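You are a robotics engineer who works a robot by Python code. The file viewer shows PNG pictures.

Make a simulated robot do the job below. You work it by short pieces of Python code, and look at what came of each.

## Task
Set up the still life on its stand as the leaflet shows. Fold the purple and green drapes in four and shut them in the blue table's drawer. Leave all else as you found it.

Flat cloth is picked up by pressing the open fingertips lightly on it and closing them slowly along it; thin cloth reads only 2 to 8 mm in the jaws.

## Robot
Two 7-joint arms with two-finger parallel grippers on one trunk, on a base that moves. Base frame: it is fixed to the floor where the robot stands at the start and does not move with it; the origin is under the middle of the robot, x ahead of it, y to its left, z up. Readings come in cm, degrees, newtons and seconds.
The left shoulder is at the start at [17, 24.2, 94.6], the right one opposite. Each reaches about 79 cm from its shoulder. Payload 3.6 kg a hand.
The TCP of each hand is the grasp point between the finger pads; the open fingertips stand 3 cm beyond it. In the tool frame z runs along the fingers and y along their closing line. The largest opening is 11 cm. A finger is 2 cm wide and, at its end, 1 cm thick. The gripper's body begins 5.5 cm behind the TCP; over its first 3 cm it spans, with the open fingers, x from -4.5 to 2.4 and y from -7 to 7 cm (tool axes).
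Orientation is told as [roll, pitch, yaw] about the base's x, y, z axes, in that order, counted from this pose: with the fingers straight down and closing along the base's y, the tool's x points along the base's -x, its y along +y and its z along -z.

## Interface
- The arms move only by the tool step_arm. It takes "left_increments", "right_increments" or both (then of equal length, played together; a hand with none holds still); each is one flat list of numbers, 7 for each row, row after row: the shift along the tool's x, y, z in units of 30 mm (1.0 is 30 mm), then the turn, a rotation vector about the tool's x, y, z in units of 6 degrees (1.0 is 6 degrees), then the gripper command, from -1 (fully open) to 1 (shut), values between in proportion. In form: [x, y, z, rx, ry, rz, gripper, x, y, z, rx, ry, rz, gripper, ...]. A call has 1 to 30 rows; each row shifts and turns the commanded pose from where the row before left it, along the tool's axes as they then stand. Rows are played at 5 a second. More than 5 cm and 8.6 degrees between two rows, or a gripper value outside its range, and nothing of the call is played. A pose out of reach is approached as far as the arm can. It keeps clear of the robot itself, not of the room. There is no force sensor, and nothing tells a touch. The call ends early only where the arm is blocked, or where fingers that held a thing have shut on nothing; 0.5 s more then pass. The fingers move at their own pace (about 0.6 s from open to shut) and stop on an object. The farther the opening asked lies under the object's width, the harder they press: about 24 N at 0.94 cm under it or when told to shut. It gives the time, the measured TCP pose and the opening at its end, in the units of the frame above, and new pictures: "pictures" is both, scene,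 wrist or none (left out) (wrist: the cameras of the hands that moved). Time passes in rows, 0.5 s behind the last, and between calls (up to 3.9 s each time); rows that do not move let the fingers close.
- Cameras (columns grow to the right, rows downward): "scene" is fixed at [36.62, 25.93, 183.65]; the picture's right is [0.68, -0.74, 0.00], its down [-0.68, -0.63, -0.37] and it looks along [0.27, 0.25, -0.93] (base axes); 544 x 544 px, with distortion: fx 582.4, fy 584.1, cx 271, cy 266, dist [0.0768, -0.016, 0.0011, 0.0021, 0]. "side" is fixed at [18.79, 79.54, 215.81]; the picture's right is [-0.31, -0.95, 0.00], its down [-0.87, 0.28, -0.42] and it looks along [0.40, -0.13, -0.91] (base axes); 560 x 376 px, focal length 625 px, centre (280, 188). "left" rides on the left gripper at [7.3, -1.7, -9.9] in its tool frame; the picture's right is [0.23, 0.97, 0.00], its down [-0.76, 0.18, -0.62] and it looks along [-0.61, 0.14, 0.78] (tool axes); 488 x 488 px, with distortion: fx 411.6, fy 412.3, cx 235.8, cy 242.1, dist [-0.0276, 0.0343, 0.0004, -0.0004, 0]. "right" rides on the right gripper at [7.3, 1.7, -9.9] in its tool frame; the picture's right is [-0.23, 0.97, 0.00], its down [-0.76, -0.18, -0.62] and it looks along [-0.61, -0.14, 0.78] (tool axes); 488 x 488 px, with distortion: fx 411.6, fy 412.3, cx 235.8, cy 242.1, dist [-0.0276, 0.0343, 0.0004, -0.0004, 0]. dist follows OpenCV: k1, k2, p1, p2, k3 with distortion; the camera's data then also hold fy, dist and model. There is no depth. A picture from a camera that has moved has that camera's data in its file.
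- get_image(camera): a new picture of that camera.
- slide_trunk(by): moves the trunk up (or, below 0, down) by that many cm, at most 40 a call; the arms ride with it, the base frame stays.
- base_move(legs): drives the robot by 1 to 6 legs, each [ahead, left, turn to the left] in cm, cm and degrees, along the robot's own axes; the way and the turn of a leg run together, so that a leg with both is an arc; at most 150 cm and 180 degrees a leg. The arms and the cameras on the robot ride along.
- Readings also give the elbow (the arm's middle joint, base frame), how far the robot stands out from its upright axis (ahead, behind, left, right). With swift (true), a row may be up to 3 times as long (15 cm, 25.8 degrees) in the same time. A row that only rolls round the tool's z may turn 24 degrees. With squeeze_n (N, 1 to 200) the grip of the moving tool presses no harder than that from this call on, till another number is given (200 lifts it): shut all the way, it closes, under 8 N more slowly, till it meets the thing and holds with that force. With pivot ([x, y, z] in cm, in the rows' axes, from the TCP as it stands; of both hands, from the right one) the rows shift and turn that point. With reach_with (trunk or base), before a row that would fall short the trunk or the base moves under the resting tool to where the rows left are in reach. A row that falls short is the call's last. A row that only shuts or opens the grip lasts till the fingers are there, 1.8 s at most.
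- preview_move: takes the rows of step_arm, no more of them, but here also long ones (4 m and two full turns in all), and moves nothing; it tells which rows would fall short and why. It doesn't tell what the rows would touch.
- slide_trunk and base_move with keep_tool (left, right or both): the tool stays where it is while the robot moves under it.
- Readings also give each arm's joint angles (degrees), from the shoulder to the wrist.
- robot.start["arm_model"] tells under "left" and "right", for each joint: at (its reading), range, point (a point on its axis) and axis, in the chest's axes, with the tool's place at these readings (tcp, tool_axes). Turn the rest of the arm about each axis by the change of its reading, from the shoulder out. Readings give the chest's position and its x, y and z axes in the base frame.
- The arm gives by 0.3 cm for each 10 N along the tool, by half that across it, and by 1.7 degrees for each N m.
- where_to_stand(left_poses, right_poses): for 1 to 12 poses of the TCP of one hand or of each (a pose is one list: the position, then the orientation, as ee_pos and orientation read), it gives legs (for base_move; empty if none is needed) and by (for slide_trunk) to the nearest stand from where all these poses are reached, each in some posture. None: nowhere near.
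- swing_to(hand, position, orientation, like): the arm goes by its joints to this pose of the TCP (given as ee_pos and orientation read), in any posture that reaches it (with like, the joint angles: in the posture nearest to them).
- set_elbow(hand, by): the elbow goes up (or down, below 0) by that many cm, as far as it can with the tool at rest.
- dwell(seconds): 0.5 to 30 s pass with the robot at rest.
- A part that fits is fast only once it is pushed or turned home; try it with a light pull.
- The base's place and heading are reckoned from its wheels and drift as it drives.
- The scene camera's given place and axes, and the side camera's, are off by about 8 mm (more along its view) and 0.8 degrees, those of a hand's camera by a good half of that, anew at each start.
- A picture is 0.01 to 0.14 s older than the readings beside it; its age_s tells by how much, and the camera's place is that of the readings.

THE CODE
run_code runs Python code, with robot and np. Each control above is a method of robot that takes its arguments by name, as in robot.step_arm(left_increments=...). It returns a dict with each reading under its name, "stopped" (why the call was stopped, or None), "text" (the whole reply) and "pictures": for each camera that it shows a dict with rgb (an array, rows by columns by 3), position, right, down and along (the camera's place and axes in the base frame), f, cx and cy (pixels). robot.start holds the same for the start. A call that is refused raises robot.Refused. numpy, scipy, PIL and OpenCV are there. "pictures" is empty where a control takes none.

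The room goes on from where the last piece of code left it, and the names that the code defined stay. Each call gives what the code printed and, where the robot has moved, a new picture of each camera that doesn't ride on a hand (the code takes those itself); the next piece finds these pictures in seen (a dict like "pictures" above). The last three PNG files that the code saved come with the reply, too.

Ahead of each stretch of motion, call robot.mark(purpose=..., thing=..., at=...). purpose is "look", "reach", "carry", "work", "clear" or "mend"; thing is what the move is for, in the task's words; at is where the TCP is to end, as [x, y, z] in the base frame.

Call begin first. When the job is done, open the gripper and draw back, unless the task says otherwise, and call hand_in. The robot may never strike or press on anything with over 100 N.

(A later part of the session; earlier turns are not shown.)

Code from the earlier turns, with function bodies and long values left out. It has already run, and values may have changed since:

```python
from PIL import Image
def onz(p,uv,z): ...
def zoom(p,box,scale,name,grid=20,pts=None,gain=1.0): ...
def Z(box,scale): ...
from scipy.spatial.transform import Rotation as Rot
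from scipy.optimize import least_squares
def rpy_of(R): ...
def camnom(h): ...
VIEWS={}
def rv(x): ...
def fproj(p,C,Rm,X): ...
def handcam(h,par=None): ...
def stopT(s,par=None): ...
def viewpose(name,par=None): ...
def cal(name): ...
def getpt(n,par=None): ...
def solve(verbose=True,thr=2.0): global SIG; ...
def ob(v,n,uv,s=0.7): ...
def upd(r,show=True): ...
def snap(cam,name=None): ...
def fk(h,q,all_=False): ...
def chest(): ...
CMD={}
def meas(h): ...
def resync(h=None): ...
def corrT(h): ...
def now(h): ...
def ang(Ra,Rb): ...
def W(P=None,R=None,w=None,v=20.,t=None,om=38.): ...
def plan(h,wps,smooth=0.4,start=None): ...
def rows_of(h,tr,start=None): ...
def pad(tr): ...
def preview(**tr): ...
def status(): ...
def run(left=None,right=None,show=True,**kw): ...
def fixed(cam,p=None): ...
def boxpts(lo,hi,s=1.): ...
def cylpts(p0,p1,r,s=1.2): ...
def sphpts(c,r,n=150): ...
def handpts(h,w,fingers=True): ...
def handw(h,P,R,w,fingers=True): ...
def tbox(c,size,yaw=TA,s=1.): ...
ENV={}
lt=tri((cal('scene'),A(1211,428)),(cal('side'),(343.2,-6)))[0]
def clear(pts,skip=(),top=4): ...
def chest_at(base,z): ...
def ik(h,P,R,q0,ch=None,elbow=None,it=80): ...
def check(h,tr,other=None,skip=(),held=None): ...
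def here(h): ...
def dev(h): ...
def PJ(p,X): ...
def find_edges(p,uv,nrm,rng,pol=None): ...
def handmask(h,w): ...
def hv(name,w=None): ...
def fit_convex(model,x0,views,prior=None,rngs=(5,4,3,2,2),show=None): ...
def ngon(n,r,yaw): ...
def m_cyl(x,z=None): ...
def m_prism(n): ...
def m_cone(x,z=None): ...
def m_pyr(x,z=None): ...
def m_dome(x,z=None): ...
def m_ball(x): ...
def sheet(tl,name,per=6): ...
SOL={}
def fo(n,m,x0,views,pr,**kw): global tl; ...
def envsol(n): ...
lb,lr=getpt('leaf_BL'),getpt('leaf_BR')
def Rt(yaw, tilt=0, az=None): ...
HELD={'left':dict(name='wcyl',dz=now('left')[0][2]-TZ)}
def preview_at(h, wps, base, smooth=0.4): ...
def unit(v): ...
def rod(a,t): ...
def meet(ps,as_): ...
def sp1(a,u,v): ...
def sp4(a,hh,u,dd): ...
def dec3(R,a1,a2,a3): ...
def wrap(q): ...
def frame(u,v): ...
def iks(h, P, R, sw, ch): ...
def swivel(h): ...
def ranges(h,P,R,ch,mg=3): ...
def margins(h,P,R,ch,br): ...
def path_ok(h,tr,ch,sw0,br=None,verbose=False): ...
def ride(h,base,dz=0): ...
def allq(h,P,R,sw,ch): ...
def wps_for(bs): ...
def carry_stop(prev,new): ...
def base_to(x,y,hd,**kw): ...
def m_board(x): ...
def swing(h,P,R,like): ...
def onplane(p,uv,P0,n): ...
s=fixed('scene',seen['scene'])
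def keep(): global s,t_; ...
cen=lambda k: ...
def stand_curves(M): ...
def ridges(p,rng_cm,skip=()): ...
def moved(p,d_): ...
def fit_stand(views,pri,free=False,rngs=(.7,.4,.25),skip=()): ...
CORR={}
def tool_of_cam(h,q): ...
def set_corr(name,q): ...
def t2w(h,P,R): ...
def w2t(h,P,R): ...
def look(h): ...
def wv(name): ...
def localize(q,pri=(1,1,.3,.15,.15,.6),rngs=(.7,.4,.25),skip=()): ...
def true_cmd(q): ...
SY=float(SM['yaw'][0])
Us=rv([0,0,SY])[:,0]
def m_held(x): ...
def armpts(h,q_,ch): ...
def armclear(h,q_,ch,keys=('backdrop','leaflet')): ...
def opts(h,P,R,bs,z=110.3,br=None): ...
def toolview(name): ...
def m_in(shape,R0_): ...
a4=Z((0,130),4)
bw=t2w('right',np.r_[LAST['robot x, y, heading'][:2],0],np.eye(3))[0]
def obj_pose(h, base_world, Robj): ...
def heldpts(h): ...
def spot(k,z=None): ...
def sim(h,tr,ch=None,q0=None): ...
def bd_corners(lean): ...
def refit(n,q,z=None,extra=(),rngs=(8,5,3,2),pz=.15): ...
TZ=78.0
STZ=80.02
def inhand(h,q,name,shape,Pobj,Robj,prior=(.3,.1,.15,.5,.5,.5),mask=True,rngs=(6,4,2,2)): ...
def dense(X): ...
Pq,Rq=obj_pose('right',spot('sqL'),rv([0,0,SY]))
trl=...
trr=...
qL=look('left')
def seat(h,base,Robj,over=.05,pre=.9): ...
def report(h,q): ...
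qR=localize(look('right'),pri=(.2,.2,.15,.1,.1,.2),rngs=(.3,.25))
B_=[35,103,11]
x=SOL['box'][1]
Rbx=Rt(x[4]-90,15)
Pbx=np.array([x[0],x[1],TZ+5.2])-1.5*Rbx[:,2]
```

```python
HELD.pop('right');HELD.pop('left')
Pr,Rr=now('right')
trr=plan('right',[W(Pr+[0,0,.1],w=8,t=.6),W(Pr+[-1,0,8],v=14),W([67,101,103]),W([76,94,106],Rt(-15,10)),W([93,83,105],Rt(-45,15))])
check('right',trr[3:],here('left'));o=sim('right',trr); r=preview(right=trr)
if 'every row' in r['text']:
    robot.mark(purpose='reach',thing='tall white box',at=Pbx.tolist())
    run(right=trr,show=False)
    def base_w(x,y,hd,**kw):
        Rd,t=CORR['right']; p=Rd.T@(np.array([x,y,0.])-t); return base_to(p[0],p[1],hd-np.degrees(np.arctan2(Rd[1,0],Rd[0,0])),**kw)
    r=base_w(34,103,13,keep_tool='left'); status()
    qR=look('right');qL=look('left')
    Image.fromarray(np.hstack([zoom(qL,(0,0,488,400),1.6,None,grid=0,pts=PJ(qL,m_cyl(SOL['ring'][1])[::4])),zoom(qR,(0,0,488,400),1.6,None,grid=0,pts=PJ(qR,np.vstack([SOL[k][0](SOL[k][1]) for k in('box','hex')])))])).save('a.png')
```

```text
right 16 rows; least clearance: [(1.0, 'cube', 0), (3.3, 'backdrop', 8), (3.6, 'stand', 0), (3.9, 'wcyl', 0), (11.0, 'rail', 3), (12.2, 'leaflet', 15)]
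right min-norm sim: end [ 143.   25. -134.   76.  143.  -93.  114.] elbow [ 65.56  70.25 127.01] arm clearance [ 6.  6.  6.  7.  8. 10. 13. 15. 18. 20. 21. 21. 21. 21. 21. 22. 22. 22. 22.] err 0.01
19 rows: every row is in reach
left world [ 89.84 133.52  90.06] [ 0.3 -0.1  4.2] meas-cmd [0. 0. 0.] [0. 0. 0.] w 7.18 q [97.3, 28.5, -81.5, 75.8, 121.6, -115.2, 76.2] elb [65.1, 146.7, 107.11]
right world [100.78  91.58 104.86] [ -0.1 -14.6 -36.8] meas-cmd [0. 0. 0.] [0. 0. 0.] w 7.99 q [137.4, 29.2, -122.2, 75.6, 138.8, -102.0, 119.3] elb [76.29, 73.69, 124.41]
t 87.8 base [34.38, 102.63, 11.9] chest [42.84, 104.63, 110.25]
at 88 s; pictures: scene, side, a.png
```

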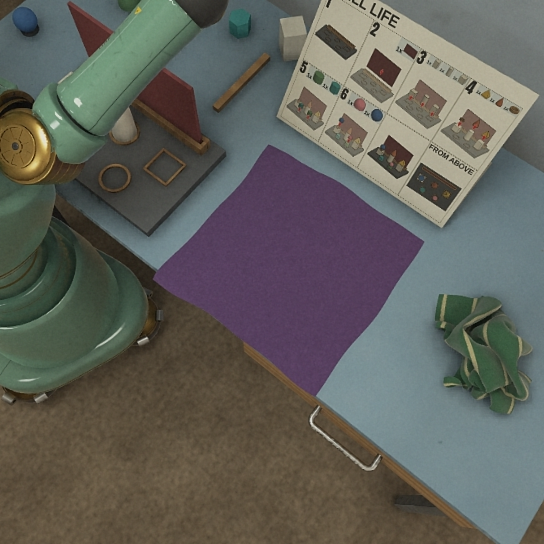

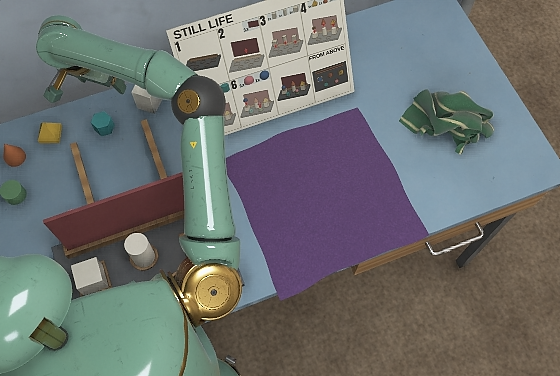

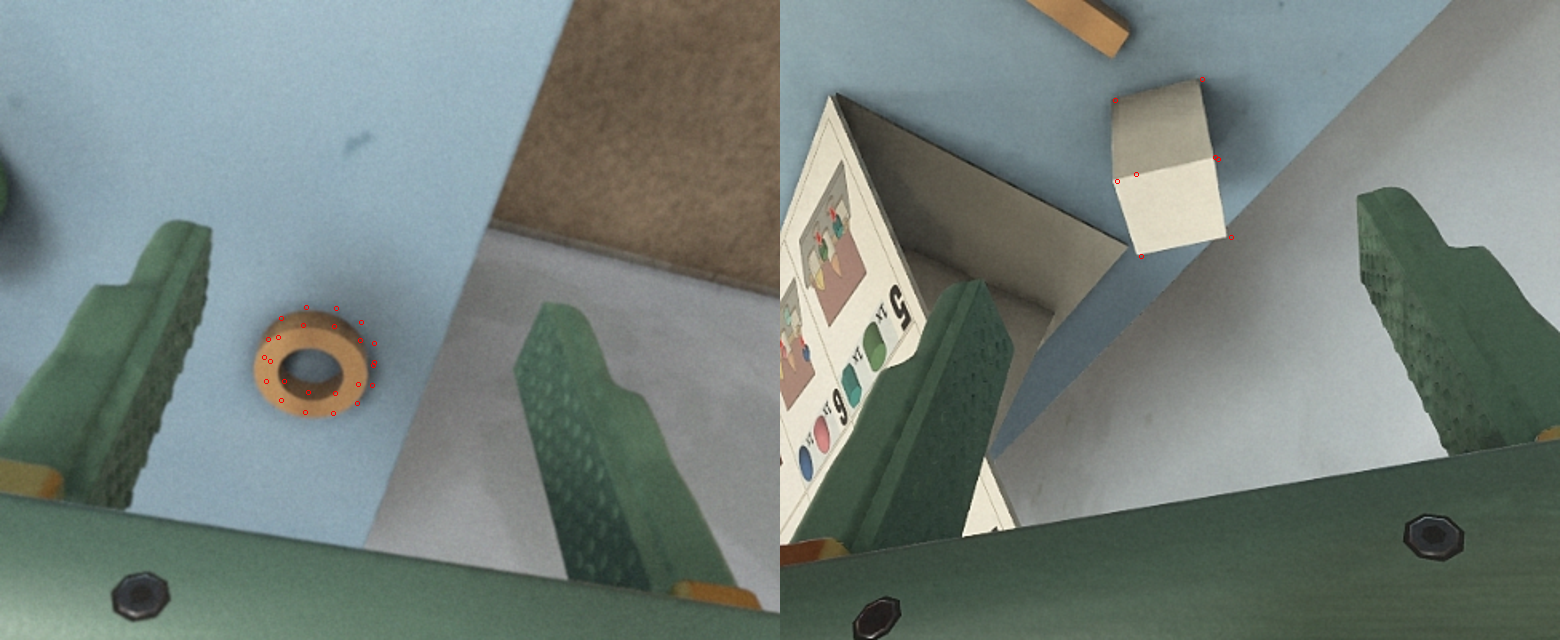

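```python
lbk=onz(qR,((1127-780)/1.6,246/1.6),TZ); print('tent back corner',lbk); ltl=lb+(lt-lr)
ENV['leaflet']=np.vstack([ENV['leaflet']]+[np.array([lbk+(lr-lb)*i+(ltl-lbk)*j for i in np.linspace(0,1,42) for j in np.linspace(0,1,30)])])
SOL['box']=(m_prism(4),np.array([109.8,83.65,2.5,7.3,52.3])); qR0,qL0=qR,qL
yb,tl=refit('box',qR,rngs=(5,3,2))
xr,t=fit_convex(lambda x:m_cyl(x[:4],x[4]),[97.8,133.8,2.2,1.3,TZ],[qL],[1,1,.2,.3,.05]); print(xr); tl+=t
Rbx=Rt(yb[3]-90,15); Pbx=np.array([yb[0],yb[1],TZ+5.4])-1.5*Rbx[:,2]
Rrg=Rt(8,0); Prg=np.array([xr[0],xr[1],TZ+3.25])
trr=plan('right',[W(Pbx-3*Rbx[:,2]+[0,0,4.5],Rbx)]);trl=plan('left',[W(Prg+[0,0,3.5],Rrg,v=10)])
check('right',trr);o=sim('right',trr);o=sim('left',trl)
run(left=trl,right=trr)
qR=look('right');qL=look('left')
yb,t=refit('box',qR,rngs=(6,4,3,2),pz=.3);tl+=t
xr,t=fit_convex(lambda x:m_cyl(x[:4],x[4]),xr,[qL,qL0],[1,1,.2,.3,.4],rngs=(6,4,3,2)); print(xr); tl+=t
sheet(tl,'a.png',5)
```

```text
tent back corner [113.33  75.43  78.  ]
box [109.74  83.41  77.71  52.3 ] was [109.8   83.65   2.5    7.3   52.3 ]
[ 98.18 133.68   2.17   1.26  78.  ]
right 7 rows; least clearance: [(1.8, 'leaflet', 6), (4.1, 'box', 6), (10.5, 'hex', 6), (11.1, 'table', 6), (13.3, 'st2', 4), (19.6, 'backdrop', 0)]
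right min-norm sim: end [ 118.   31. -121.   56.  125.  -88.   99.] elbow [ 79.51  73.53 115.4 ] arm clearance [17. 16. 15. 14. 11.  9.  8.] err 0.02
left min-norm sim: end [  95.    5.  -78.   27.  110. -106.   50.] elbow [ 70.05 134.94 105.53] arm clearance [25. 25. 25. 25. 24. 22. 20.] err 0.02
left world [ 98.14 133.69  84.73] [-0.1  0.3  7.8] meas-cmd [-0.05  0.01 -0.02] [-0.1  0.2 -0.2] w 7.18 q [94.5, 4.8, -77.8, 27.1, 109.8, -105.9, 50.1] elb [70.0, 134.88, 105.6]
right world [108.76  84.11  92.25] [ -0.3 -15.  -37.4] meas-cmd [-0.05 -0.01  0.01] [-0.2  0.2  0.2] w 7.99 q [117.6, 31.1, -119.5, 56.2, 124.1, -88.9, 99.6] elb [79.5, 73.5, 115.29]
t 89.7 base [34.38, 102.63, 11.9] chest [42.83, 104.65, 110.25]
box [109.81  83.35  77.76  52.33] was [109.8   83.65   2.5    7.3   52.3 ]
[ 98.38 133.75   2.2    1.27  77.75]
at 90 s; pictures: scene, side, a.png
```

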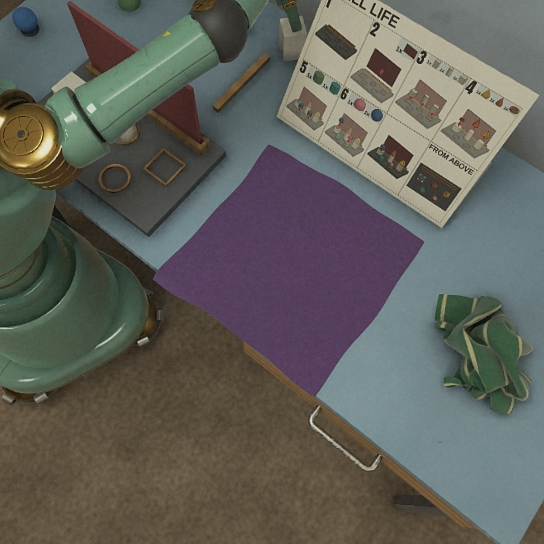

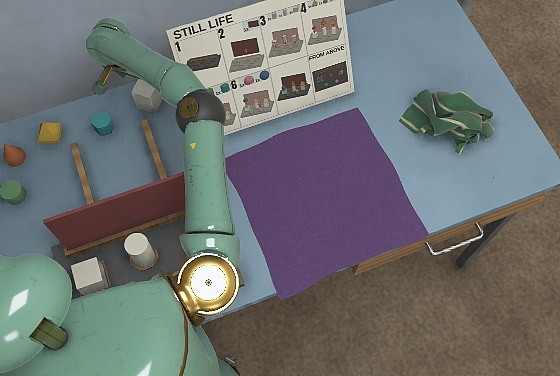

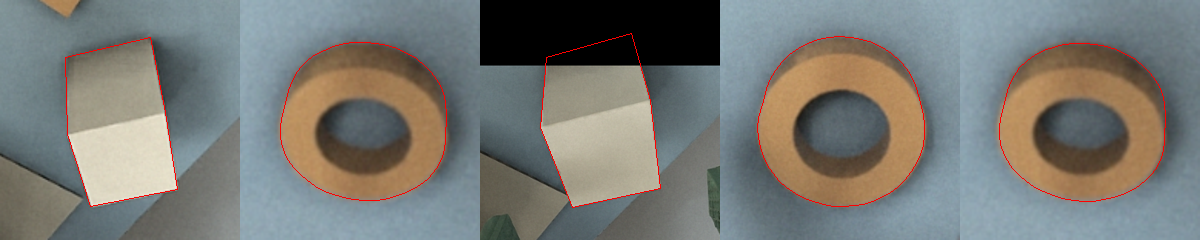

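```python
true_cmd(qL);true_cmd(qR)
Rbx=Rt(yb[3]-90,15); Pbx=np.array([yb[0],yb[1],yb[2]+5.4])-1.5*Rbx[:,2]; Prg=np.array([xr[0],xr[1],xr[4]+3.25])
trr=plan('right',[W(Pbx+[0,0,3],Rbx,v=10),W(Pbx,v=8),W(t=.1),W(w=3.5,t=.6),W(t=.2)],smooth=.3)
trl=plan('left',[W(Prg,Rrg,v=4),W(t=.1),W(w=3,t=.6),W(t=.2)],smooth=.3)
check('right',trr[:5]);o=sim('right',trr);r=preview(left=trl,right=trr)
if 'every row' in r['text']:
    run(left=trl,right=trr)
    qR=look('right');qL=look('left')
    tl=inhand('right',qR,'box',m_prism(4)([0,0,2.5,7.4,0],0),yb[:3],rv([0,0,yb[3]-90]),mask=False)
    tl+=inhand('left',qL,'ring',m_cyl([0,0,2.2,1.27],0),np.r_[xr[:2],xr[4]],np.eye(3),prior=(.3,.1,.15,.5,.5,.01))
    sheet(tl,'a.png',2); Image.open('a.png').resize((960,480),Image.BICUBIC).save('a.png')
```

```text
pose-cmd [-0.01  0.04 -0.08] [-0.18  0.25 -0.15]
pose-cmd [-0.11  0.03  0.02] [-0.3   0.25  0.15]
right 5 rows; least clearance: [(1.3, 'box', 2), (1.8, 'leaflet', 1), (4.1, 'table', 4), (6.4, 'st2', 4), (9.4, 'hex', 1)]
right min-norm sim: end [ 109.   29. -120.   51.  119.  -80.   95.] elbow [ 80.24  74.53 110.92] arm clearance [8. 7. 6. 5. 5. 5. 5. 5. 5. 5. 5.] err 0.02
11 rows: every row is in reach
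left world [ 98.38 133.71  81.1 ] [ 0.  -0.   7.9] meas-cmd [ 0.   -0.04  0.11] [ 0.  -0.  -0.1] w 4.25 q [92.5, -1.1, -77.7, 14.4, 105.8, -99.0, 40.7] elb [70.41, 131.68, 104.39]
right world [109.61  83.53  84.54] [  0.5 -14.9 -38.1] meas-cmd [ 0.1  -0.06 -0.06] [ 0.5 -0.2 -0.3] w 5.0 q [109.4, 29.4, -121.1, 51.1, 119.9, -78.5, 95.1] elb [80.19, 74.51, 111.09]
t 93.1 base [34.38, 102.63, 11.9] chest [42.86, 104.65, 110.17]
in hand box guess [ 1.42 -0.04  6.69] fit [ 1.46 -0.03  6.66 -0.14  0.36 -0.02]
in hand ring guess [ 0.02 -0.02  3.29] fit [-0.    0.04  3.34  0.02  0.04 -0.  ]
at 93 s; pictures: scene, side, a.png
```

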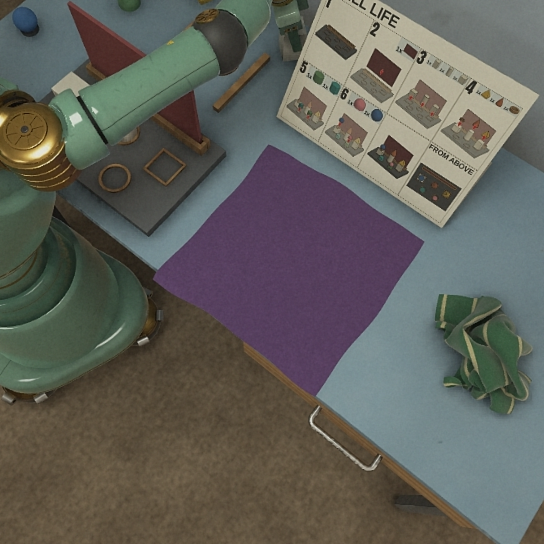

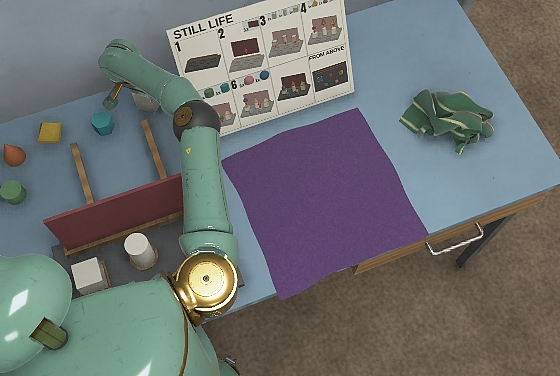

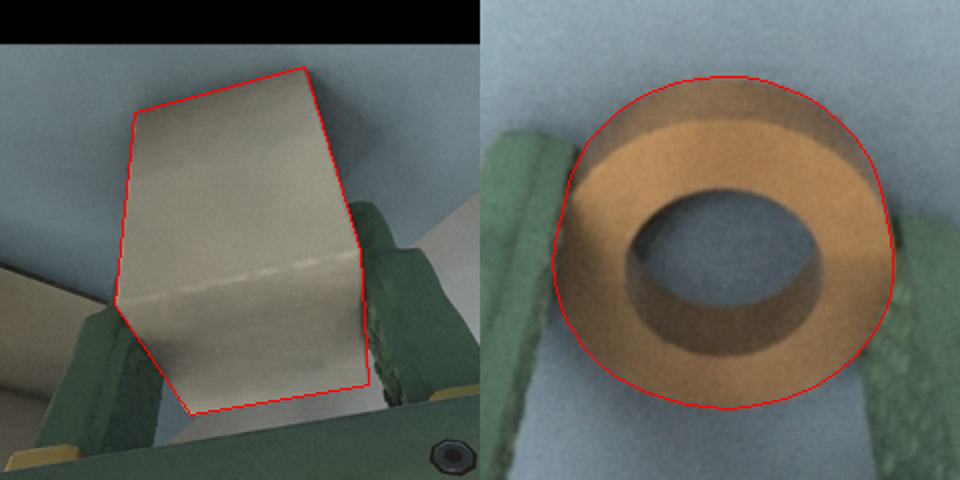

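```python
ENV.pop('box');ENV.pop('ring')
Pr,Rr=now('right');Pl,Rl=now('left')
Pq,Rq=obj_pose('right',spot('sqR'),rv([0,0,SY])); print(Pq,rpy_of(Rq))
robot.mark(purpose='carry',thing='tall white box',at=Pq.tolist())
trr=plan('right',[W(Pr+[-.5,.8,5],v=10),W([101,88,102]),W([89,89,109],Rt(5,15))])
trl=plan('left',[W(Pl+[-.5,0,4],v=8),W([80,132,94],Rt(12))])
check('right',trr,held=dense(heldpts('right')));o=sim('right',trr);check('left',trl,held=heldpts('left'))
run(left=trl,right=trr,show=False)
r=base_w(25,103,4); status()
Pk,Rk=obj_pose('left',spot('sqL',STZ+5.6),rv([0,0,SY-8]))
trr=plan('right',[W([68,81.5,108.5],Rq),W(Pq+[-.3,0,12]),W(Pq+[0,0,2.2],v=14)])
trl=plan('left',[W(t=.4),W([67,117,95]),W(Pk+[0,0,3],Rk,v=12)])
check('right',trr,trl,held=dense(heldpts('right')));o=sim('right',trr);check('left',trl,held=heldpts('left'));o=sim('left',trl);r=preview(left=trl,right=trr)
```

```text
[68.46 81.89 86.83] [  0.23 -15.26   3.3 ]
right 14 rows; least clearance: [(0.3, 'held/table', 0), (2.4, 'leaflet', 0), (2.5, 'held/st2', 0), (4.0, 'table', 0), (4.6, 'held/leaflet', 0), (5.6, 'st2', 0)]
right min-norm sim: end [ 148.   51. -113.  109.  140. -105.   95.] elbow [ 70.34  62.84 124.29] arm clearance [ 5.  6.  6.  8. 11. 14. 16. 18. 18. 19. 20. 20. 20. 20.] err 0.02
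left 10 rows; least clearance: [(0.1, 'held/table', 0), (0.4, 'table', 0), (7.3, 'green', 0), (8.4, 'held/ball', 8), (8.9, 'cone', 0), (9.2, 'held/green', 4)]
left world [ 74.77 125.12  93.96] [ 0.  -0.2  3.6] meas-cmd [0. 0. 0.] [0. 0. 0.] w 4.25 q [103.9, 41.8, -85.2, 105.5, 130.3, -116.0, 101.7] elb [58.39, 148.2, 110.3]
right world [ 77.39  81.27 108.83] [  0.3 -15.3  -4.1] meas-cmd [0. 0. 0.] [0. 0. 0.] w 5.0 q [148.2, 51.0, -113.1, 109.7, 138.8, -104.3, 95.1] elb [54.81, 58.29, 124.3]
t 97.8 base [25.75, 103.05, 3.3] chest [34.01, 103.85, 110.24]
right 11 rows; least clearance: [(2.7, 'held/stand', 10), (3.0, 'held/backdrop', 0), (4.2, 'held/table', 10), (4.4, 'held/rail', 10), (5.2, 'backdrop', 8), (6.2, 'stand', 10)]
right min-norm sim: end [ 127.   62. -121.  139.   98.  -85.  105.] elbow [ 55.08  54.55 115.08] arm clearance [24. 25. 26. 25. 22. 19. 17. 15. 13. 12. 11.] err 0.01
left 12 rows; least clearance: [(2.7, 'backdrop', 5), (3.0, 'held/cube', 11), (3.3, 'cube', 11), (5.4, 'held/backdrop', 9), (7.0, 'wcyl', 11), (7.4, 'held/wcyl', 11)]
left min-norm sim: end [ 106.   14.  -91.  108.  127. -108.  128.] elbow [ 65.09 134.41 111.13] arm clearance [16. 16. 16. 15. 14. 13. 12. 11. 11. 10. 10. 10.] err 0.02
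12 rows: every row is in reach
at 98 s; pictures: scene, side
```

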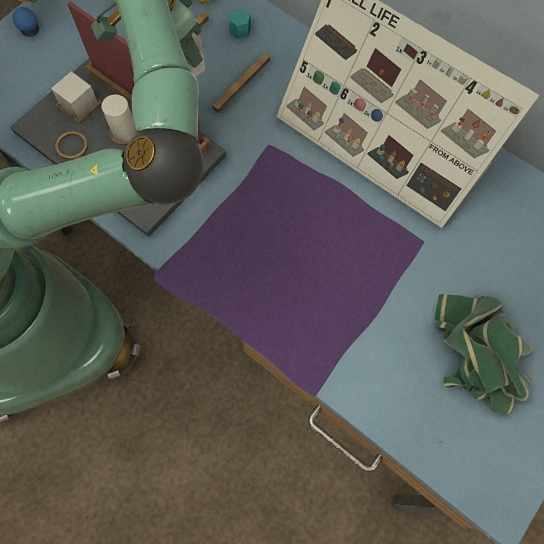

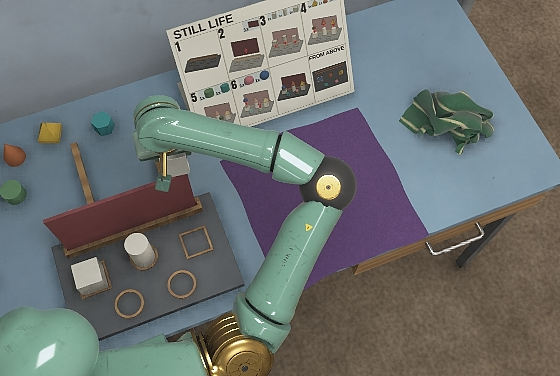

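```python
run(left=trl,right=trr)
qR=localize(look('right'),pri=(1,1,.3,.15,.15,.4)); qL=localize(look('left'),pri=(1,1,.3,.15,.15,.4)); true_cmd(qR);true_cmd(qL)
def refit_held(h,q,**kw):
    H_=HELD[h]; return inhand(h,q,H_['name'],H_['shape'],q['P']+q['R']@H_['p'],q['R']@H_['R'],rngs=(3,2,2),**kw)
tl=refit_held('right',qR,mask=False)+refit_held('left',qL,prior=(.3,.1,.15,.5,.5,.01))
report('right',qR);report('left',qL);print(spot('sqR'),spot('sqL'))
def both(qL,qR,pl=None,pr=None,name='a.png'):
    Image.fromarray(np.hstack([zoom(qL,(0,0,488,400),1.5,None,grid=0,pts=pl),zoom(qR,(0,0,488,400),1.5,None,grid=0,pts=pr)])).save(name)
both(qL,qR,qL['ridge'],qR['ridge'])
```

```text
left world [ 67.13 105.79  91.9 ] [ 0.  -0.   3.6] meas-cmd [-0.08 -0.05 -0.06] [-0.   0.1 -0.1] w 4.25 q [106.5, 13.5, -91.4, 108.2, 126.6, -106.8, 127.8] elb [65.01, 134.42, 111.48]
right world [68.39 81.87 89.07] [  0.2 -14.9   3.5] meas-cmd [-0.07 -0.02  0.04] [-0.   0.3  0.2] w 5.0 q [125.3, 62.1, -119.8, 139.2, 98.8, -86.0, 104.6] elb [54.91, 54.52, 114.89]
t 100.6 base [25.75, 103.06, 3.3] chest [33.9, 103.85, 110.37]
n 19 rms 0.23 [ 0.11 -0.15  0.06 -0.03  0.01  0.16] {'cirB': (11, 0.51), 'rail-1': (4, 1.0), 'sqR': (4, 0.5)}
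n 28 rms 0.50 [ 0.01  0.09 -0.08 -0.1   0.01  0.1 ] {'cirB': (11, 0.52), 'sqL': (11, 0.45), 'rail-1': (5, 0.94), 'rail1': (1, 0.61)}
pose-cmd [-0.13  0.    0.04] [-0.09  0.29  0.1 ]
pose-cmd [-0.05  0.   -0.13] [-0.03  0.05 -0.13]
in hand box guess [ 1.46 -0.03  6.66] fit [ 1.48 -0.03  6.65 -0.05  0.24 -0.05]
in hand ring guess [-0.    0.04  3.34] fit [-0.    0.05  3.34  0.02  0.05 -0.  ]
box base [68.73 81.77 82.32] [-0.08  0.54  4.12] give [0. 0. 0.]
ring base [ 67.17 105.97  88.41] [-0.17  0.1  -4.23] give [0. 0. 0.]
[68.81 81.9  80.02] [ 67.21 105.88  80.02]
at 101 s; pictures: scene, side, a.png
```

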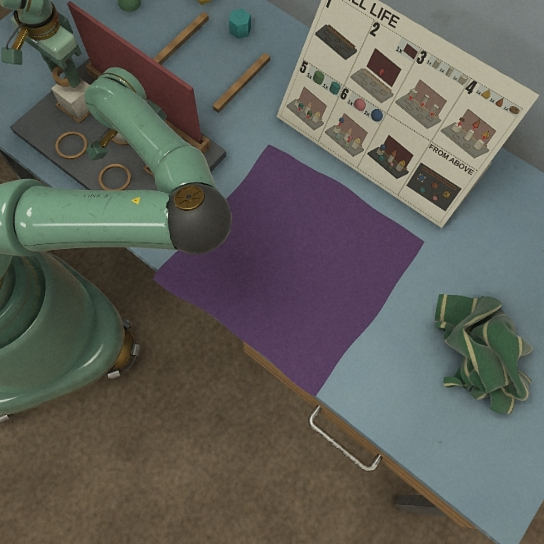

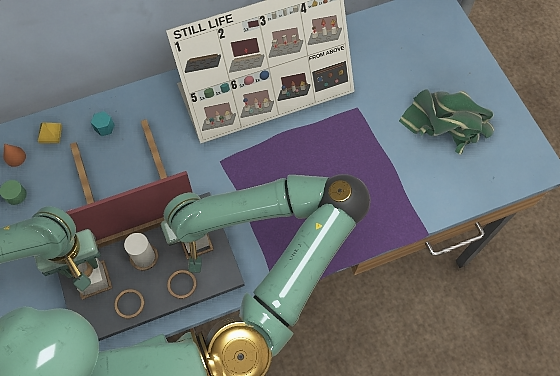

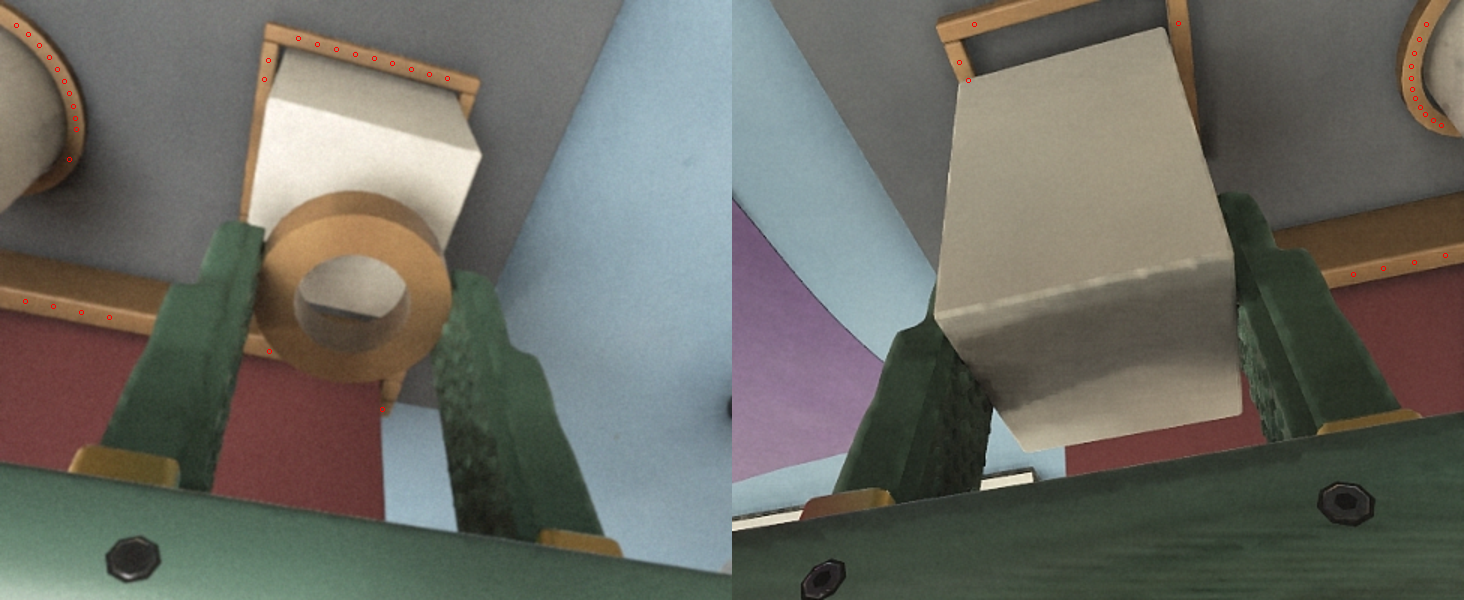

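```python
run(right=seat('right',spot('sqR'),rv([0,0,SY]),over=-.05),show=False)
qR=localize(look('right'),pri=(.2,.2,.15,.1,.1,.2),rngs=(.3,.25)); report('right',qR)
zoom(qR,(60,0,420,330),2,'a.png',grid=0)
cubeT=onz(qL,np.array([(268/1.5,98/1.5),(481/1.5,153/1.5)]),STZ+5.6); print(cubeT,cubeT.mean(0)+2.8*Us,np.linalg.norm(cubeT[0]-cubeT[1]))
```

```text
n 11 rms 0.12 [ 0.04  0.01 -0.04  0.    0.   -0.02] {'rail-1': (2, 1.04), 'sqR': (9, 0.46)}
box base [68.86 81.95 80.01] [-0.16 -0.09  3.62] give [0.01 0.06 0.08]
[[ 64.58 103.04  85.62]
 [ 64.27 108.51  85.62]] [ 67.22 105.96  85.62] 5.482308729596353
at 102 s; pictures: scene, side, a.png
```

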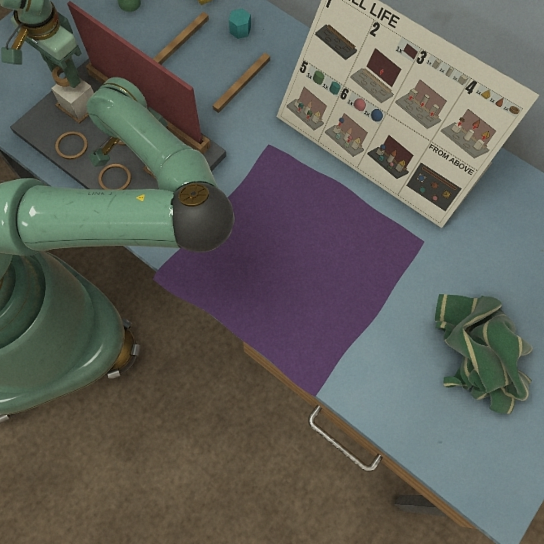

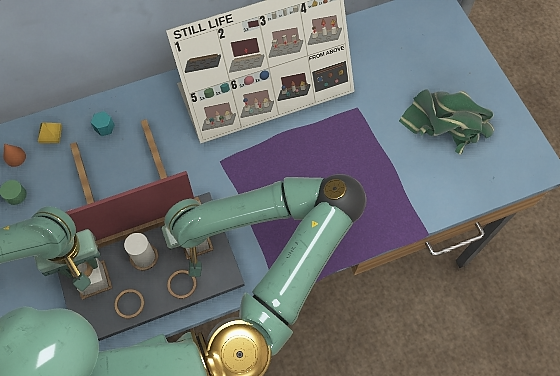

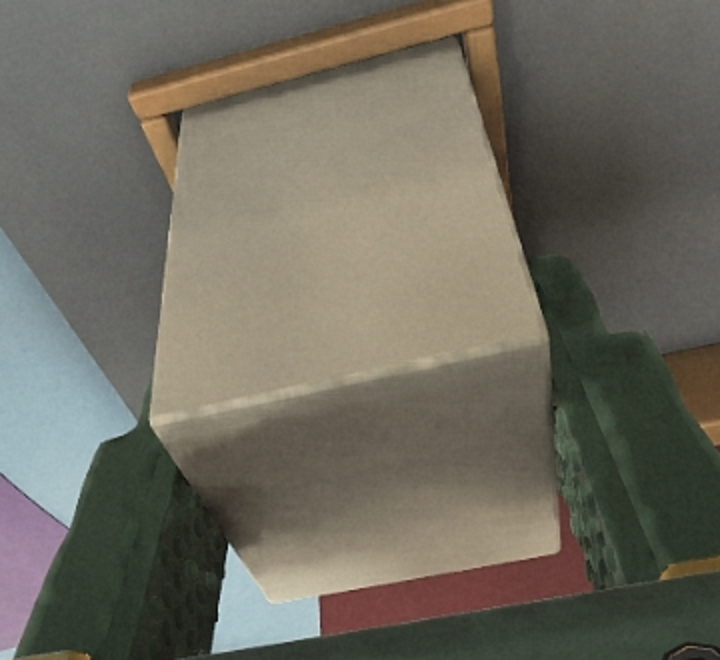

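```python
HELD.pop('right'); ENV['box']=tbox(spot('sqR'),[5,5,7.4],SY)
Pr,Rr=now('right'); ringP=np.array([67.22,105.92,STZ+5.6])
robot.mark(purpose='carry',thing='wooden ring',at=(ringP+[0,0,3.34]).tolist())
trr=plan('right',[W(Pr+[0,0,.1],w=7.5,t=.6),W(Pr+[-.5,0,7],v=12),W([67,78,101],Rt(4,8))])
P,R=obj_pose('left',ringP,rv([0,0,SY-8]))
trl=plan('left',[W(t=.8),W(P+[0,0,.8],R,t=.7),W(P+[0,0,-.08],v=2)],smooth=.2)
check('right',trr[3:])
run(left=trl,right=trr,show=False)
qL=look('left');report('left',qL); zoom(qL,(60,0,420,330),2,'a.png',grid=0)
```

```text
right 7 rows; least clearance: [(1.1, 'box', 0), (4.3, 'wcyl', 1), (4.7, 'stand', 0), (5.2, 'backdrop', 0), (11.4, 'rail', 3)]
ring base [ 67.26 105.94  85.6 ] [ 0.2  -0.1  -4.21] give [0.04 0.01 0.06]
at 105 s; pictures: scene, side, a.png
```

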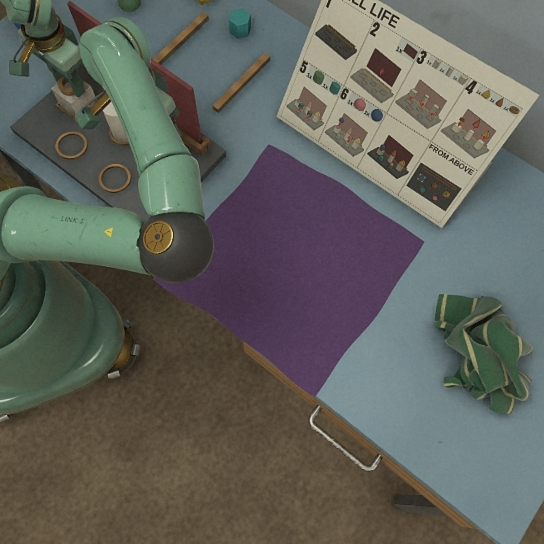

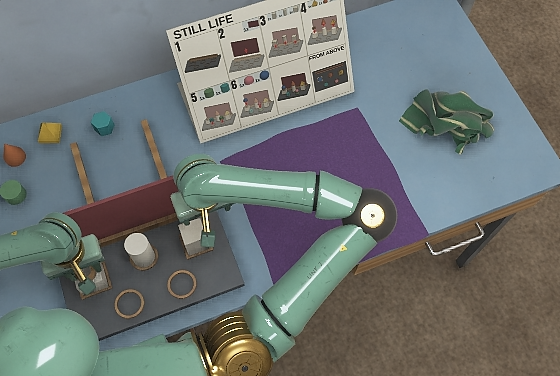

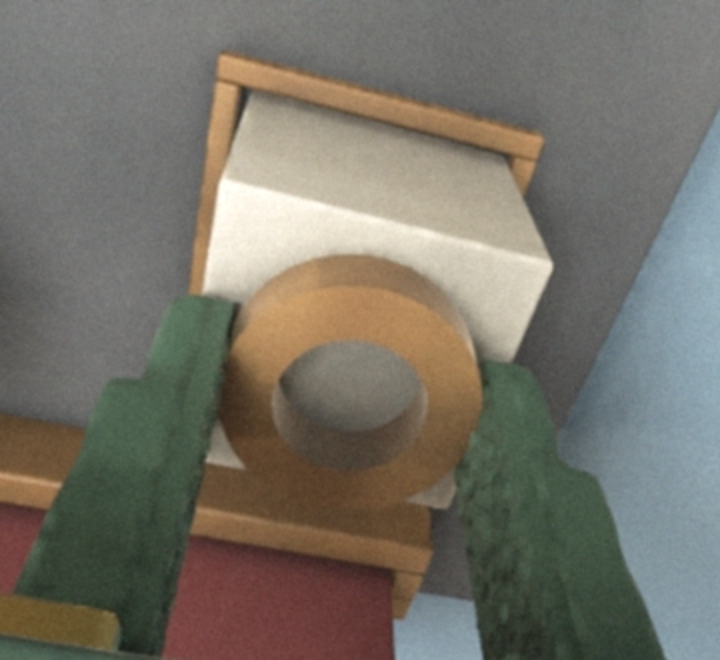

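```python
def pnp_top(q,uvs,half,guess):
    # level square seen by its four top corners: centre, height, yaw
    def f(x): 
        X=ngon(4,half,x[3])+x[:3]; uv=PJ(q,X); return np.array([uv[np.argmin(np.linalg.norm(uv-u,axis=1))]-u for u in uvs]).ravel()
    res=least_squares(f,guess); return res.x,np.abs(res.fun).max()
z2=Z((60,0),2)
print(pnp_top(qL,np.array([z2(*u) for u in((221,179),(553,263),(448,508),(206,462))]),2.78,[67.2,105.9,85.6,SY]))
```

```text
(array([ 67.41, 106.12,  85.15,   4.67]), np.float64(7.306914738466446))
at 105 s; pictures: none, as the robot has not moved
```

```python
print(pnp_top(qL,np.array([z2(*u) for u in((221,179),(553,263),(448,508))]),2.78,[67.2,105.9,85.6,SY]))
zoom(qL,(130,60,360,280),4,'a.png',pts=PJ(qL,ngon(4,2.8,SY)+ringP))
```

```text
(array([ 67.29, 105.96,  85.4 ,   3.1 ]), np.float64(0.38639615957487194))
at 105 s; pictures: a.png
```

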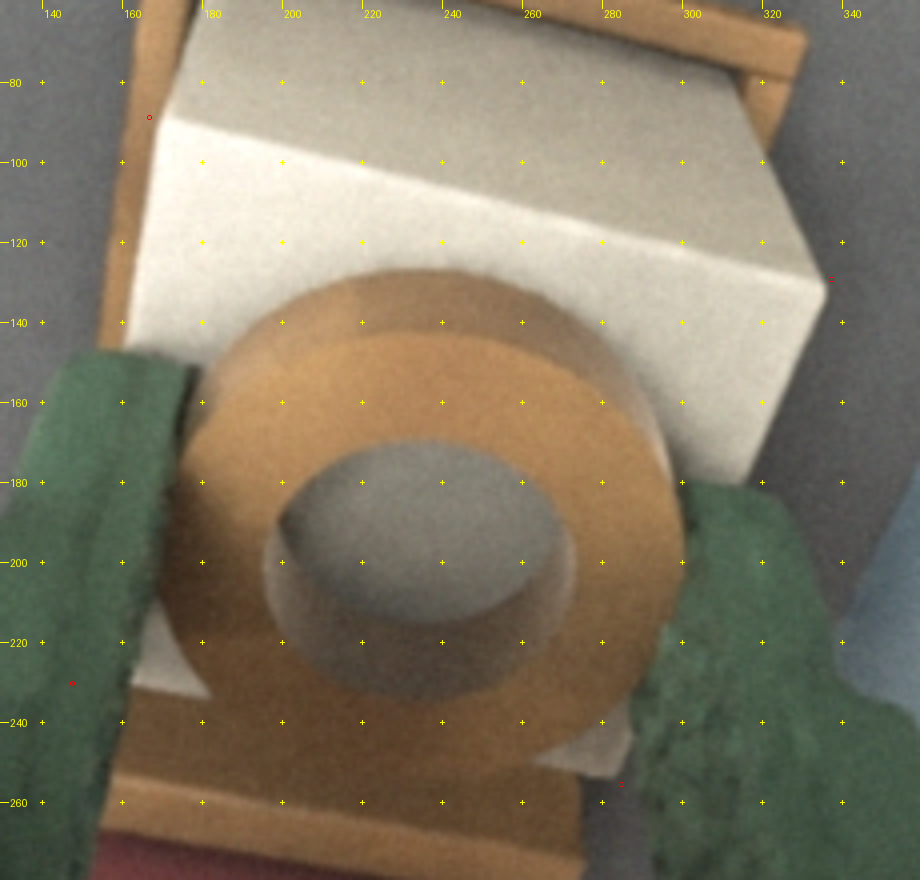

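```python
HELD.pop('left'); ENV['ring']=cylpts(ringP,ringP+[0,0,1.3],2.2)
Pl,Rl=now('left')
x=SOL['cone'][1]; robot.mark(purpose='reach',thing='orange cone',at=[x[0],x[1],81])
trl=plan('left',[W(Pl+[0,0,-.1],t=.2),W(w=7.5,t=.6),W(Pl+[-.5,1,6],v=12),W([69,121,98]),W([89,121,98],Rt(-5))])
check('left',trl[5:],here('right'));o=sim('left',trl)
C_=[34,97,-20]
for nm,P,R in(('cone',[104.4,118.6,81],Rt(-5)),('cone pl',[69,94,92.2],Rt(4)),('pyr',[108.2,109.3,81],Rt(-16)),('pyr pl',[68.8,81.9,90.6],Rt(4)),('green',[94.1,119.9,82],Rt(0)),('over',[76,94,108],Rt(0))):
    print(nm,opts('left',np.array(P,float),R,C_))
```

```text
left 13 rows; least clearance: [(1.5, 'ring', 0), (2.1, 'cube', 0), (3.4, 'backdrop', 0), (4.8, 'wcyl', 0), (12.3, 'rail', 4), (12.5, 'ball', 7)]
left min-norm sim: end [ 106.   14.  -79.   54.  129. -126.   75.] elbow [ 64.96 134.69 111.62] arm clearance [ 7.  7.  7.  7.  8.  9. 11. 12. 13. 14. 16. 17. 17. 17. 17. 19. 19. 19.] err 0.01
cone L=52.8 | -10: m55 c13 (108,-105,60) | 10: m45 c14 (118,-89,55) | 30: m0 c15 (129,-75,47) | 50: m9 c15 (145,-62,36) | 70: -
cone pl L=27.4 | -10: - | 10: m6 c9 (125,-97,159) | 30: m6 c10 (122,-73,147) | 50: m6 c10 (126,-51,132) | 70: m5 c10 (141,-32,109)
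pyr L=56.9 | -10: m47 c7 (108,-103,48) | 10: m42 c9 (121,-91,44) | 30: m24 c9 (136,-80,37) | 50: m2 c10 (153,-71,29) | 70: -
pyr pl L=37.7 | -10: m1 c2 (126,-122,170) | 10: m14 c8 (124,-97,157) | 30: m25 c9 (127,-75,146) | 50: m20 c9 (135,-56,131) | 70: m9 c9 (154,-40,109)
green L=42.6 | -10: m42 c16 (110,-110,82) | 10: m42 c16 (112,-89,75) | 30: m21 c16 (117,-69,67) | 50: m16 c16 (127,-50,56) | 70: m1 c16 (148,-35,36)
over L=36.4 | -10: - | 10: m1 c16 (158,-116,142) | 30: m5 c19 (158,-96,123) | 50: - | 70: -
at 105 s; pictures: none, as the robot has not moved
```

```python
run(left=trl,show=False)
r=base_w(*C_,keep_tool='left'); status()
qL=look('left'); qL0=qL
SOL['cone']=(m_cone,np.array([104.38,118.59,2.5,7.3,1.1]))
yc,tl=refit('cone',qL,z=77.8,rngs=(8,5,3,2)); yp,t=refit('pyr',qL,z=77.8);tl+=t;yg,t=refit('green',qL,z=77.8);tl+=t
sheet(tl,'a.png',3); zoom(qL,(0,0,488,400),2,'b.png',grid=0)
```

```text
left world [ 88.74 121.13  98.18] [ 0.2 -0.1 -4.6] meas-cmd [0. 0. 0.] [0. 0. 0.] w 7.47 q [109.3, 79.6, -82.9, 113.1, 140.8, -126.5, 94.1] elb [70.61, 141.69, 111.1]
right world [ 61.54  57.34 100.97] [  0.2  -8.3 -20.2] meas-cmd [0. 0. 0.] [0. 0. 0.] w 7.47 q [147.5, 68.6, -116.0, 134.1, 137.5, -105.3, 95.9] elb [35.09, 41.21, 118.6]
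t 113.1 base [33.98, 97.51, -20.6] chest [41.73, 94.55, 110.31]
cone [104.58 118.79  77.82   0.  ] was [104.38 118.59   2.5    7.3    1.1 ]
pyr [108.54 109.57  77.81  73.62] was [108.17 109.36   2.46   5.69  73.86   1.02]
green [ 94.46 120.1   77.68   0.  ] was [ 94.14 119.9    2.5    3.4 ]
at 113 s; pictures: scene, side, a.png, b.png
```

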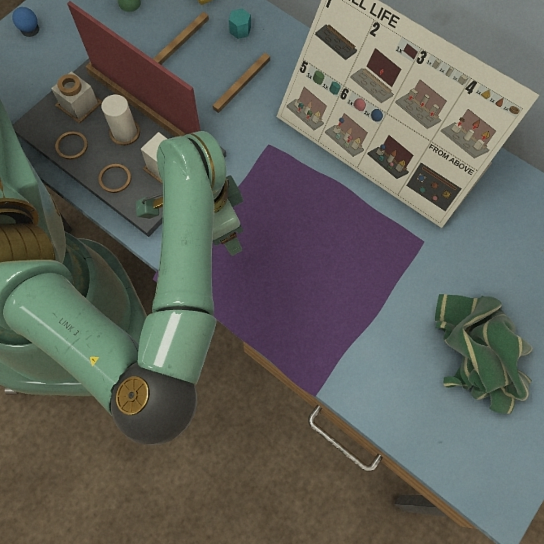

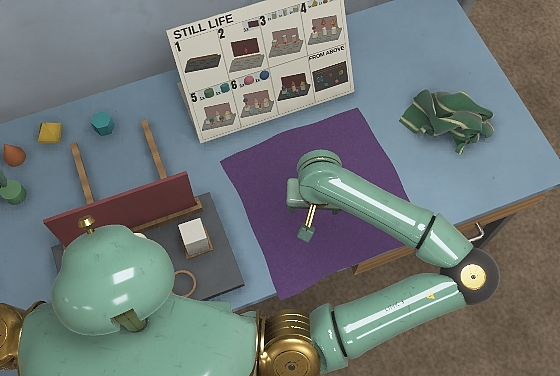

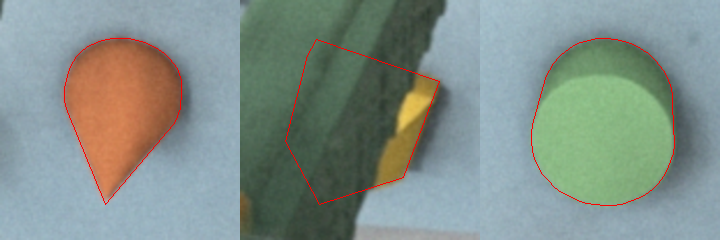

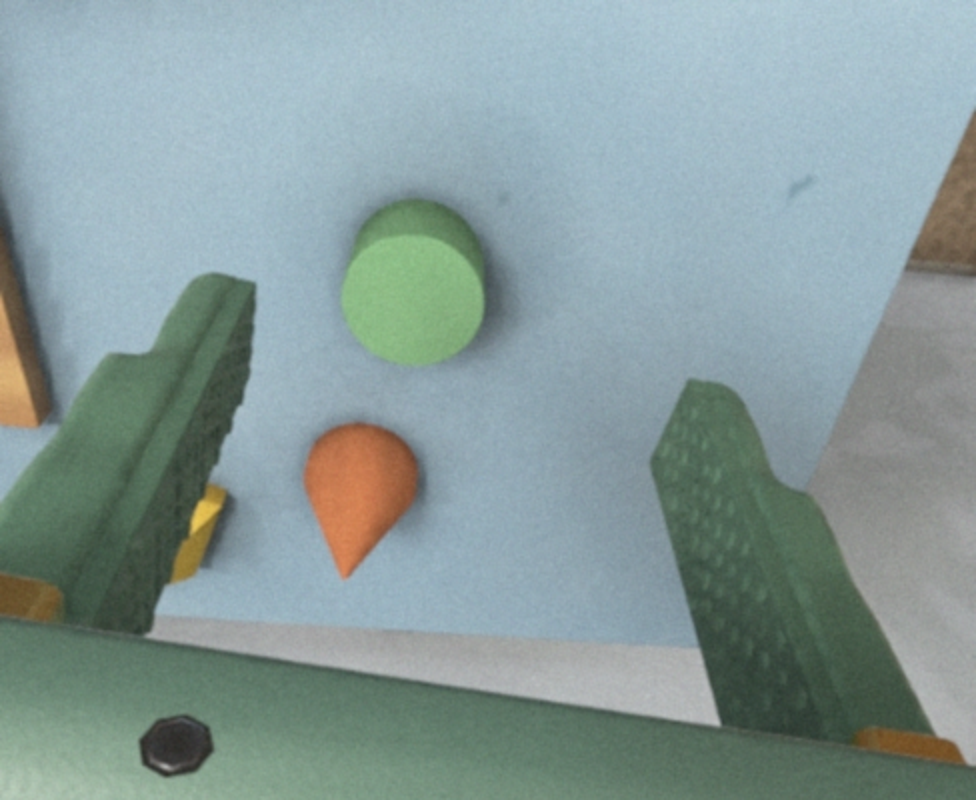

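```python
true_cmd(qL); print(swivel('left'))
Rco=Rt(-3); Pco=np.array([yc[0],yc[1],77.8+3.2])
trl=plan('left',[W(Pco+[-1,0,10],Rco),W(Pco+[0,0,3],v=10)])
check('left',trl);o=sim('left',trl)
Pd=spot('cirB',STZ+9+3.2)
tr2=plan('left',[W(Pco+[0,0,6]),W([90,108,104.5]),W([79,96,105],Rt(-3,10)),W([69.5,94,104],Rt(0)),W(Pd)],start=(*w2t('left',Pco,Rco),5))
for sw in(0,15,30):
    q0=[q_ for q_,_,_ in iks('left',*w2t('left',Pco,Rco),sw,chest()) if q_[5]<0][0]; o=sim('left',tr2,q0=q0); print(sw,np.array([k[0] for k in o]).max(0),np.array([k[0] for k in o]).min(0))
```

```text
pose-cmd [ 0.02  0.06 -0.09] [-0.11 -0.02  0.01]
-6.752356974830325
left 10 rows; least clearance: [(1.7, 'cone', 9), (2.9, 'pyr', 9), (3.0, 'table', 9), (7.4, 'green', 7), (12.8, 'backdrop', 0), (16.6, 'dome', 0)]
left min-norm sim: end [  90.   53.  -81.   66.  116. -103.   61.] elbow [ 79.45 131.02 105.48] arm clearance [20. 19. 18. 17. 16. 15. 15. 14. 14. 14.] err 0.0
left min-norm sim: end [114.  30. -97. 135. 125. -98. 154.] elbow [ 82.89 118.73 114.86] arm clearance [13. 14. 15. 16. 16. 17. 17. 17. 17. 17. 17. 17. 17. 16. 16. 16. 15. 13. 10.  9.] err 0.01
0 [130.72  59.32 -83.45 134.69 148.93 -98.39 153.66] [  89.42   29.87  -97.24   65.02  114.76 -126.54   59.08]
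left min-norm sim: end [ 129.   27. -111.  135.  124.  -80.  144.] elbow [ 81.1  117.79 121.5 ] arm clearance [14. 15. 16. 16. 17. 18. 18. 18. 19. 19. 19. 19. 19. 19. 19. 18. 17. 13. 10. 10.] err 0.01
15 [ 143.74   58.25 -103.54  134.69  147.9   -80.1   144.31] [ 101.98   26.57 -111.15   65.02  122.66 -113.55   54.48]
left min-norm sim: end [ 146.   18. -127.  135.  126.  -58.  131.] elbow [ 76.77 115.02 129.05] arm clearance [14. 15. 16. 17. 18. 19. 19. 19. 20. 20. 20. 20. 20. 20. 20. 19. 17. 13. 10. 10.] err 0.01
30 [ 158.49   53.43 -118.68  134.69  150.81  -57.82  131.1 ] [ 112.79   17.95 -131.1    65.02  125.5   -98.88   48.61]
at 113 s; pictures: none, as the robot has not moved
```

```python
run(left=trl,show=False); qL=look('left'); true_cmd(qL)
xc,tl=fit_convex(lambda x:m_cone(x[:5],x[5]),[yc[0],yc[1],2.5,7.3,1.1,77.8],[qL,qL0],[1,1,.1,.3,.3,.4],rngs=(6,4,3,2)); print(xc)
sheet(tl,'a.png',2); Image.open('a.png').resize((800,400),Image.BICUBIC).save('a.png')
```

```text
pose-cmd [-0.05 -0.01 -0.  ] [ 0.02  0.02 -0.1 ]
[104.8  118.79   2.53   7.36   1.2   77.56]
at 116 s; pictures: scene, side, a.png
```

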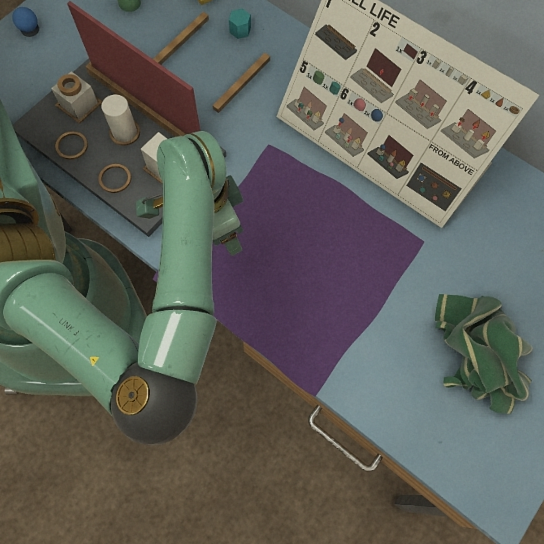

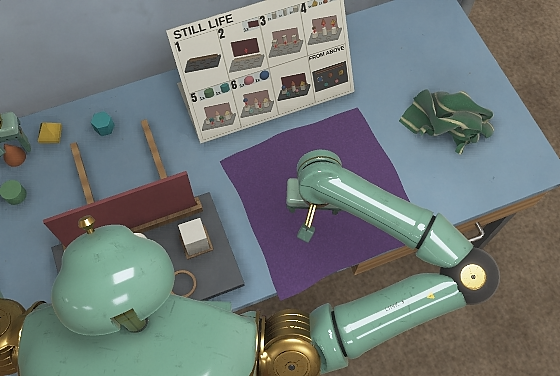

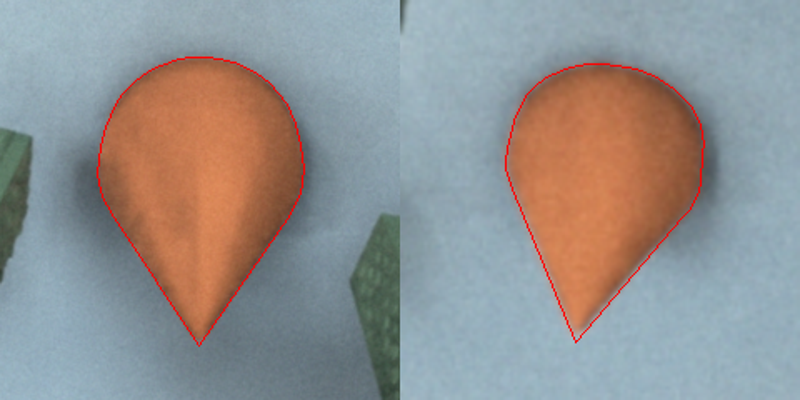

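```python
Pco=np.array([104.74,118.8,80.9])
run(left=plan('left',[W(Pco,Rco,v=5),W(t=.1),W(w=3.7,t=.7),W(t=.2)],smooth=.3))
qL=look('left')
tl=inhand('left',qL,'cone',m_cone([0,0,2.5,7.3,1.2],0),np.array([104.74,118.8,77.7]),np.eye(3),prior=(.3,.1,.2,.5,.5,.01))
sheet(tl,'a.png',1); Image.open('a.png').resize((480,480),Image.BICUBIC).save('a.png')
ENV.pop('cone'); true_cmd(qL)
P,R=obj_pose('left',spot('cirB',STZ+9),rv([0,0,3]))
trl=plan('left',[W(Pco+[0,0,3],v=8),W([99,116,92]),W([89,107,105]),W([79,96,105.5],Rt(-3,8)),W([69,94,104.5],R),W(P+[0,0,2.5],v=14)])
check('left',trl,here('right'),held=dense(heldpts('left')));o=sim('left',trl);r=preview(left=trl)
```

```text
left world [104.79 118.79  81.04] [-0.2  0.  -3. ] meas-cmd [ 0.05 -0.01  0.14] [-0.2  0.   0. ] w 4.88 q [86.0, 51.7, -78.8, 63.4, 112.5, -99.5, 58.4] elb [79.49, 130.41, 103.91]
right world [ 61.51  57.33 100.97] [  0.2  -8.3 -20.2] meas-cmd [-0.03 -0.01  0.  ] [0. 0. 0.] w 7.47 q [147.5, 68.6, -116.0, 134.1, 137.5, -105.3, 95.9] elb [35.09, 41.21, 118.6]
t 118.3 base [33.98, 97.51, -20.5] chest [41.7, 94.54, 110.31]
in hand cone guess [ 0.09 -0.03  3.26] fit [ 0.11  0.04  3.22  0.13 -0.09 -0.  ]
pose-cmd [0.1  0.04 0.06] [-0.17  0.03  0.  ]
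left 21 rows; least clearance: [(0.2, 'held/table', 0), (0.4, 'table', 0), (2.1, 'backdrop', 20), (2.5, 'held/wcyl', 20), (2.7, 'wcyl', 20), (2.9, 'held/backdrop', 13)]
left min-norm sim: end [ 115.   30.  -93.  134.  132. -102.  154.] elbow [ 82.7  119.09 115.62] arm clearance [13. 13. 14. 15. 16. 16. 17. 17. 17. 17. 17. 17. 16. 16. 16. 16. 15. 14. 13. 12. 11.] err 0.02
21 rows: every row is in reach
at 118 s; pictures: scene, side, a.png
```

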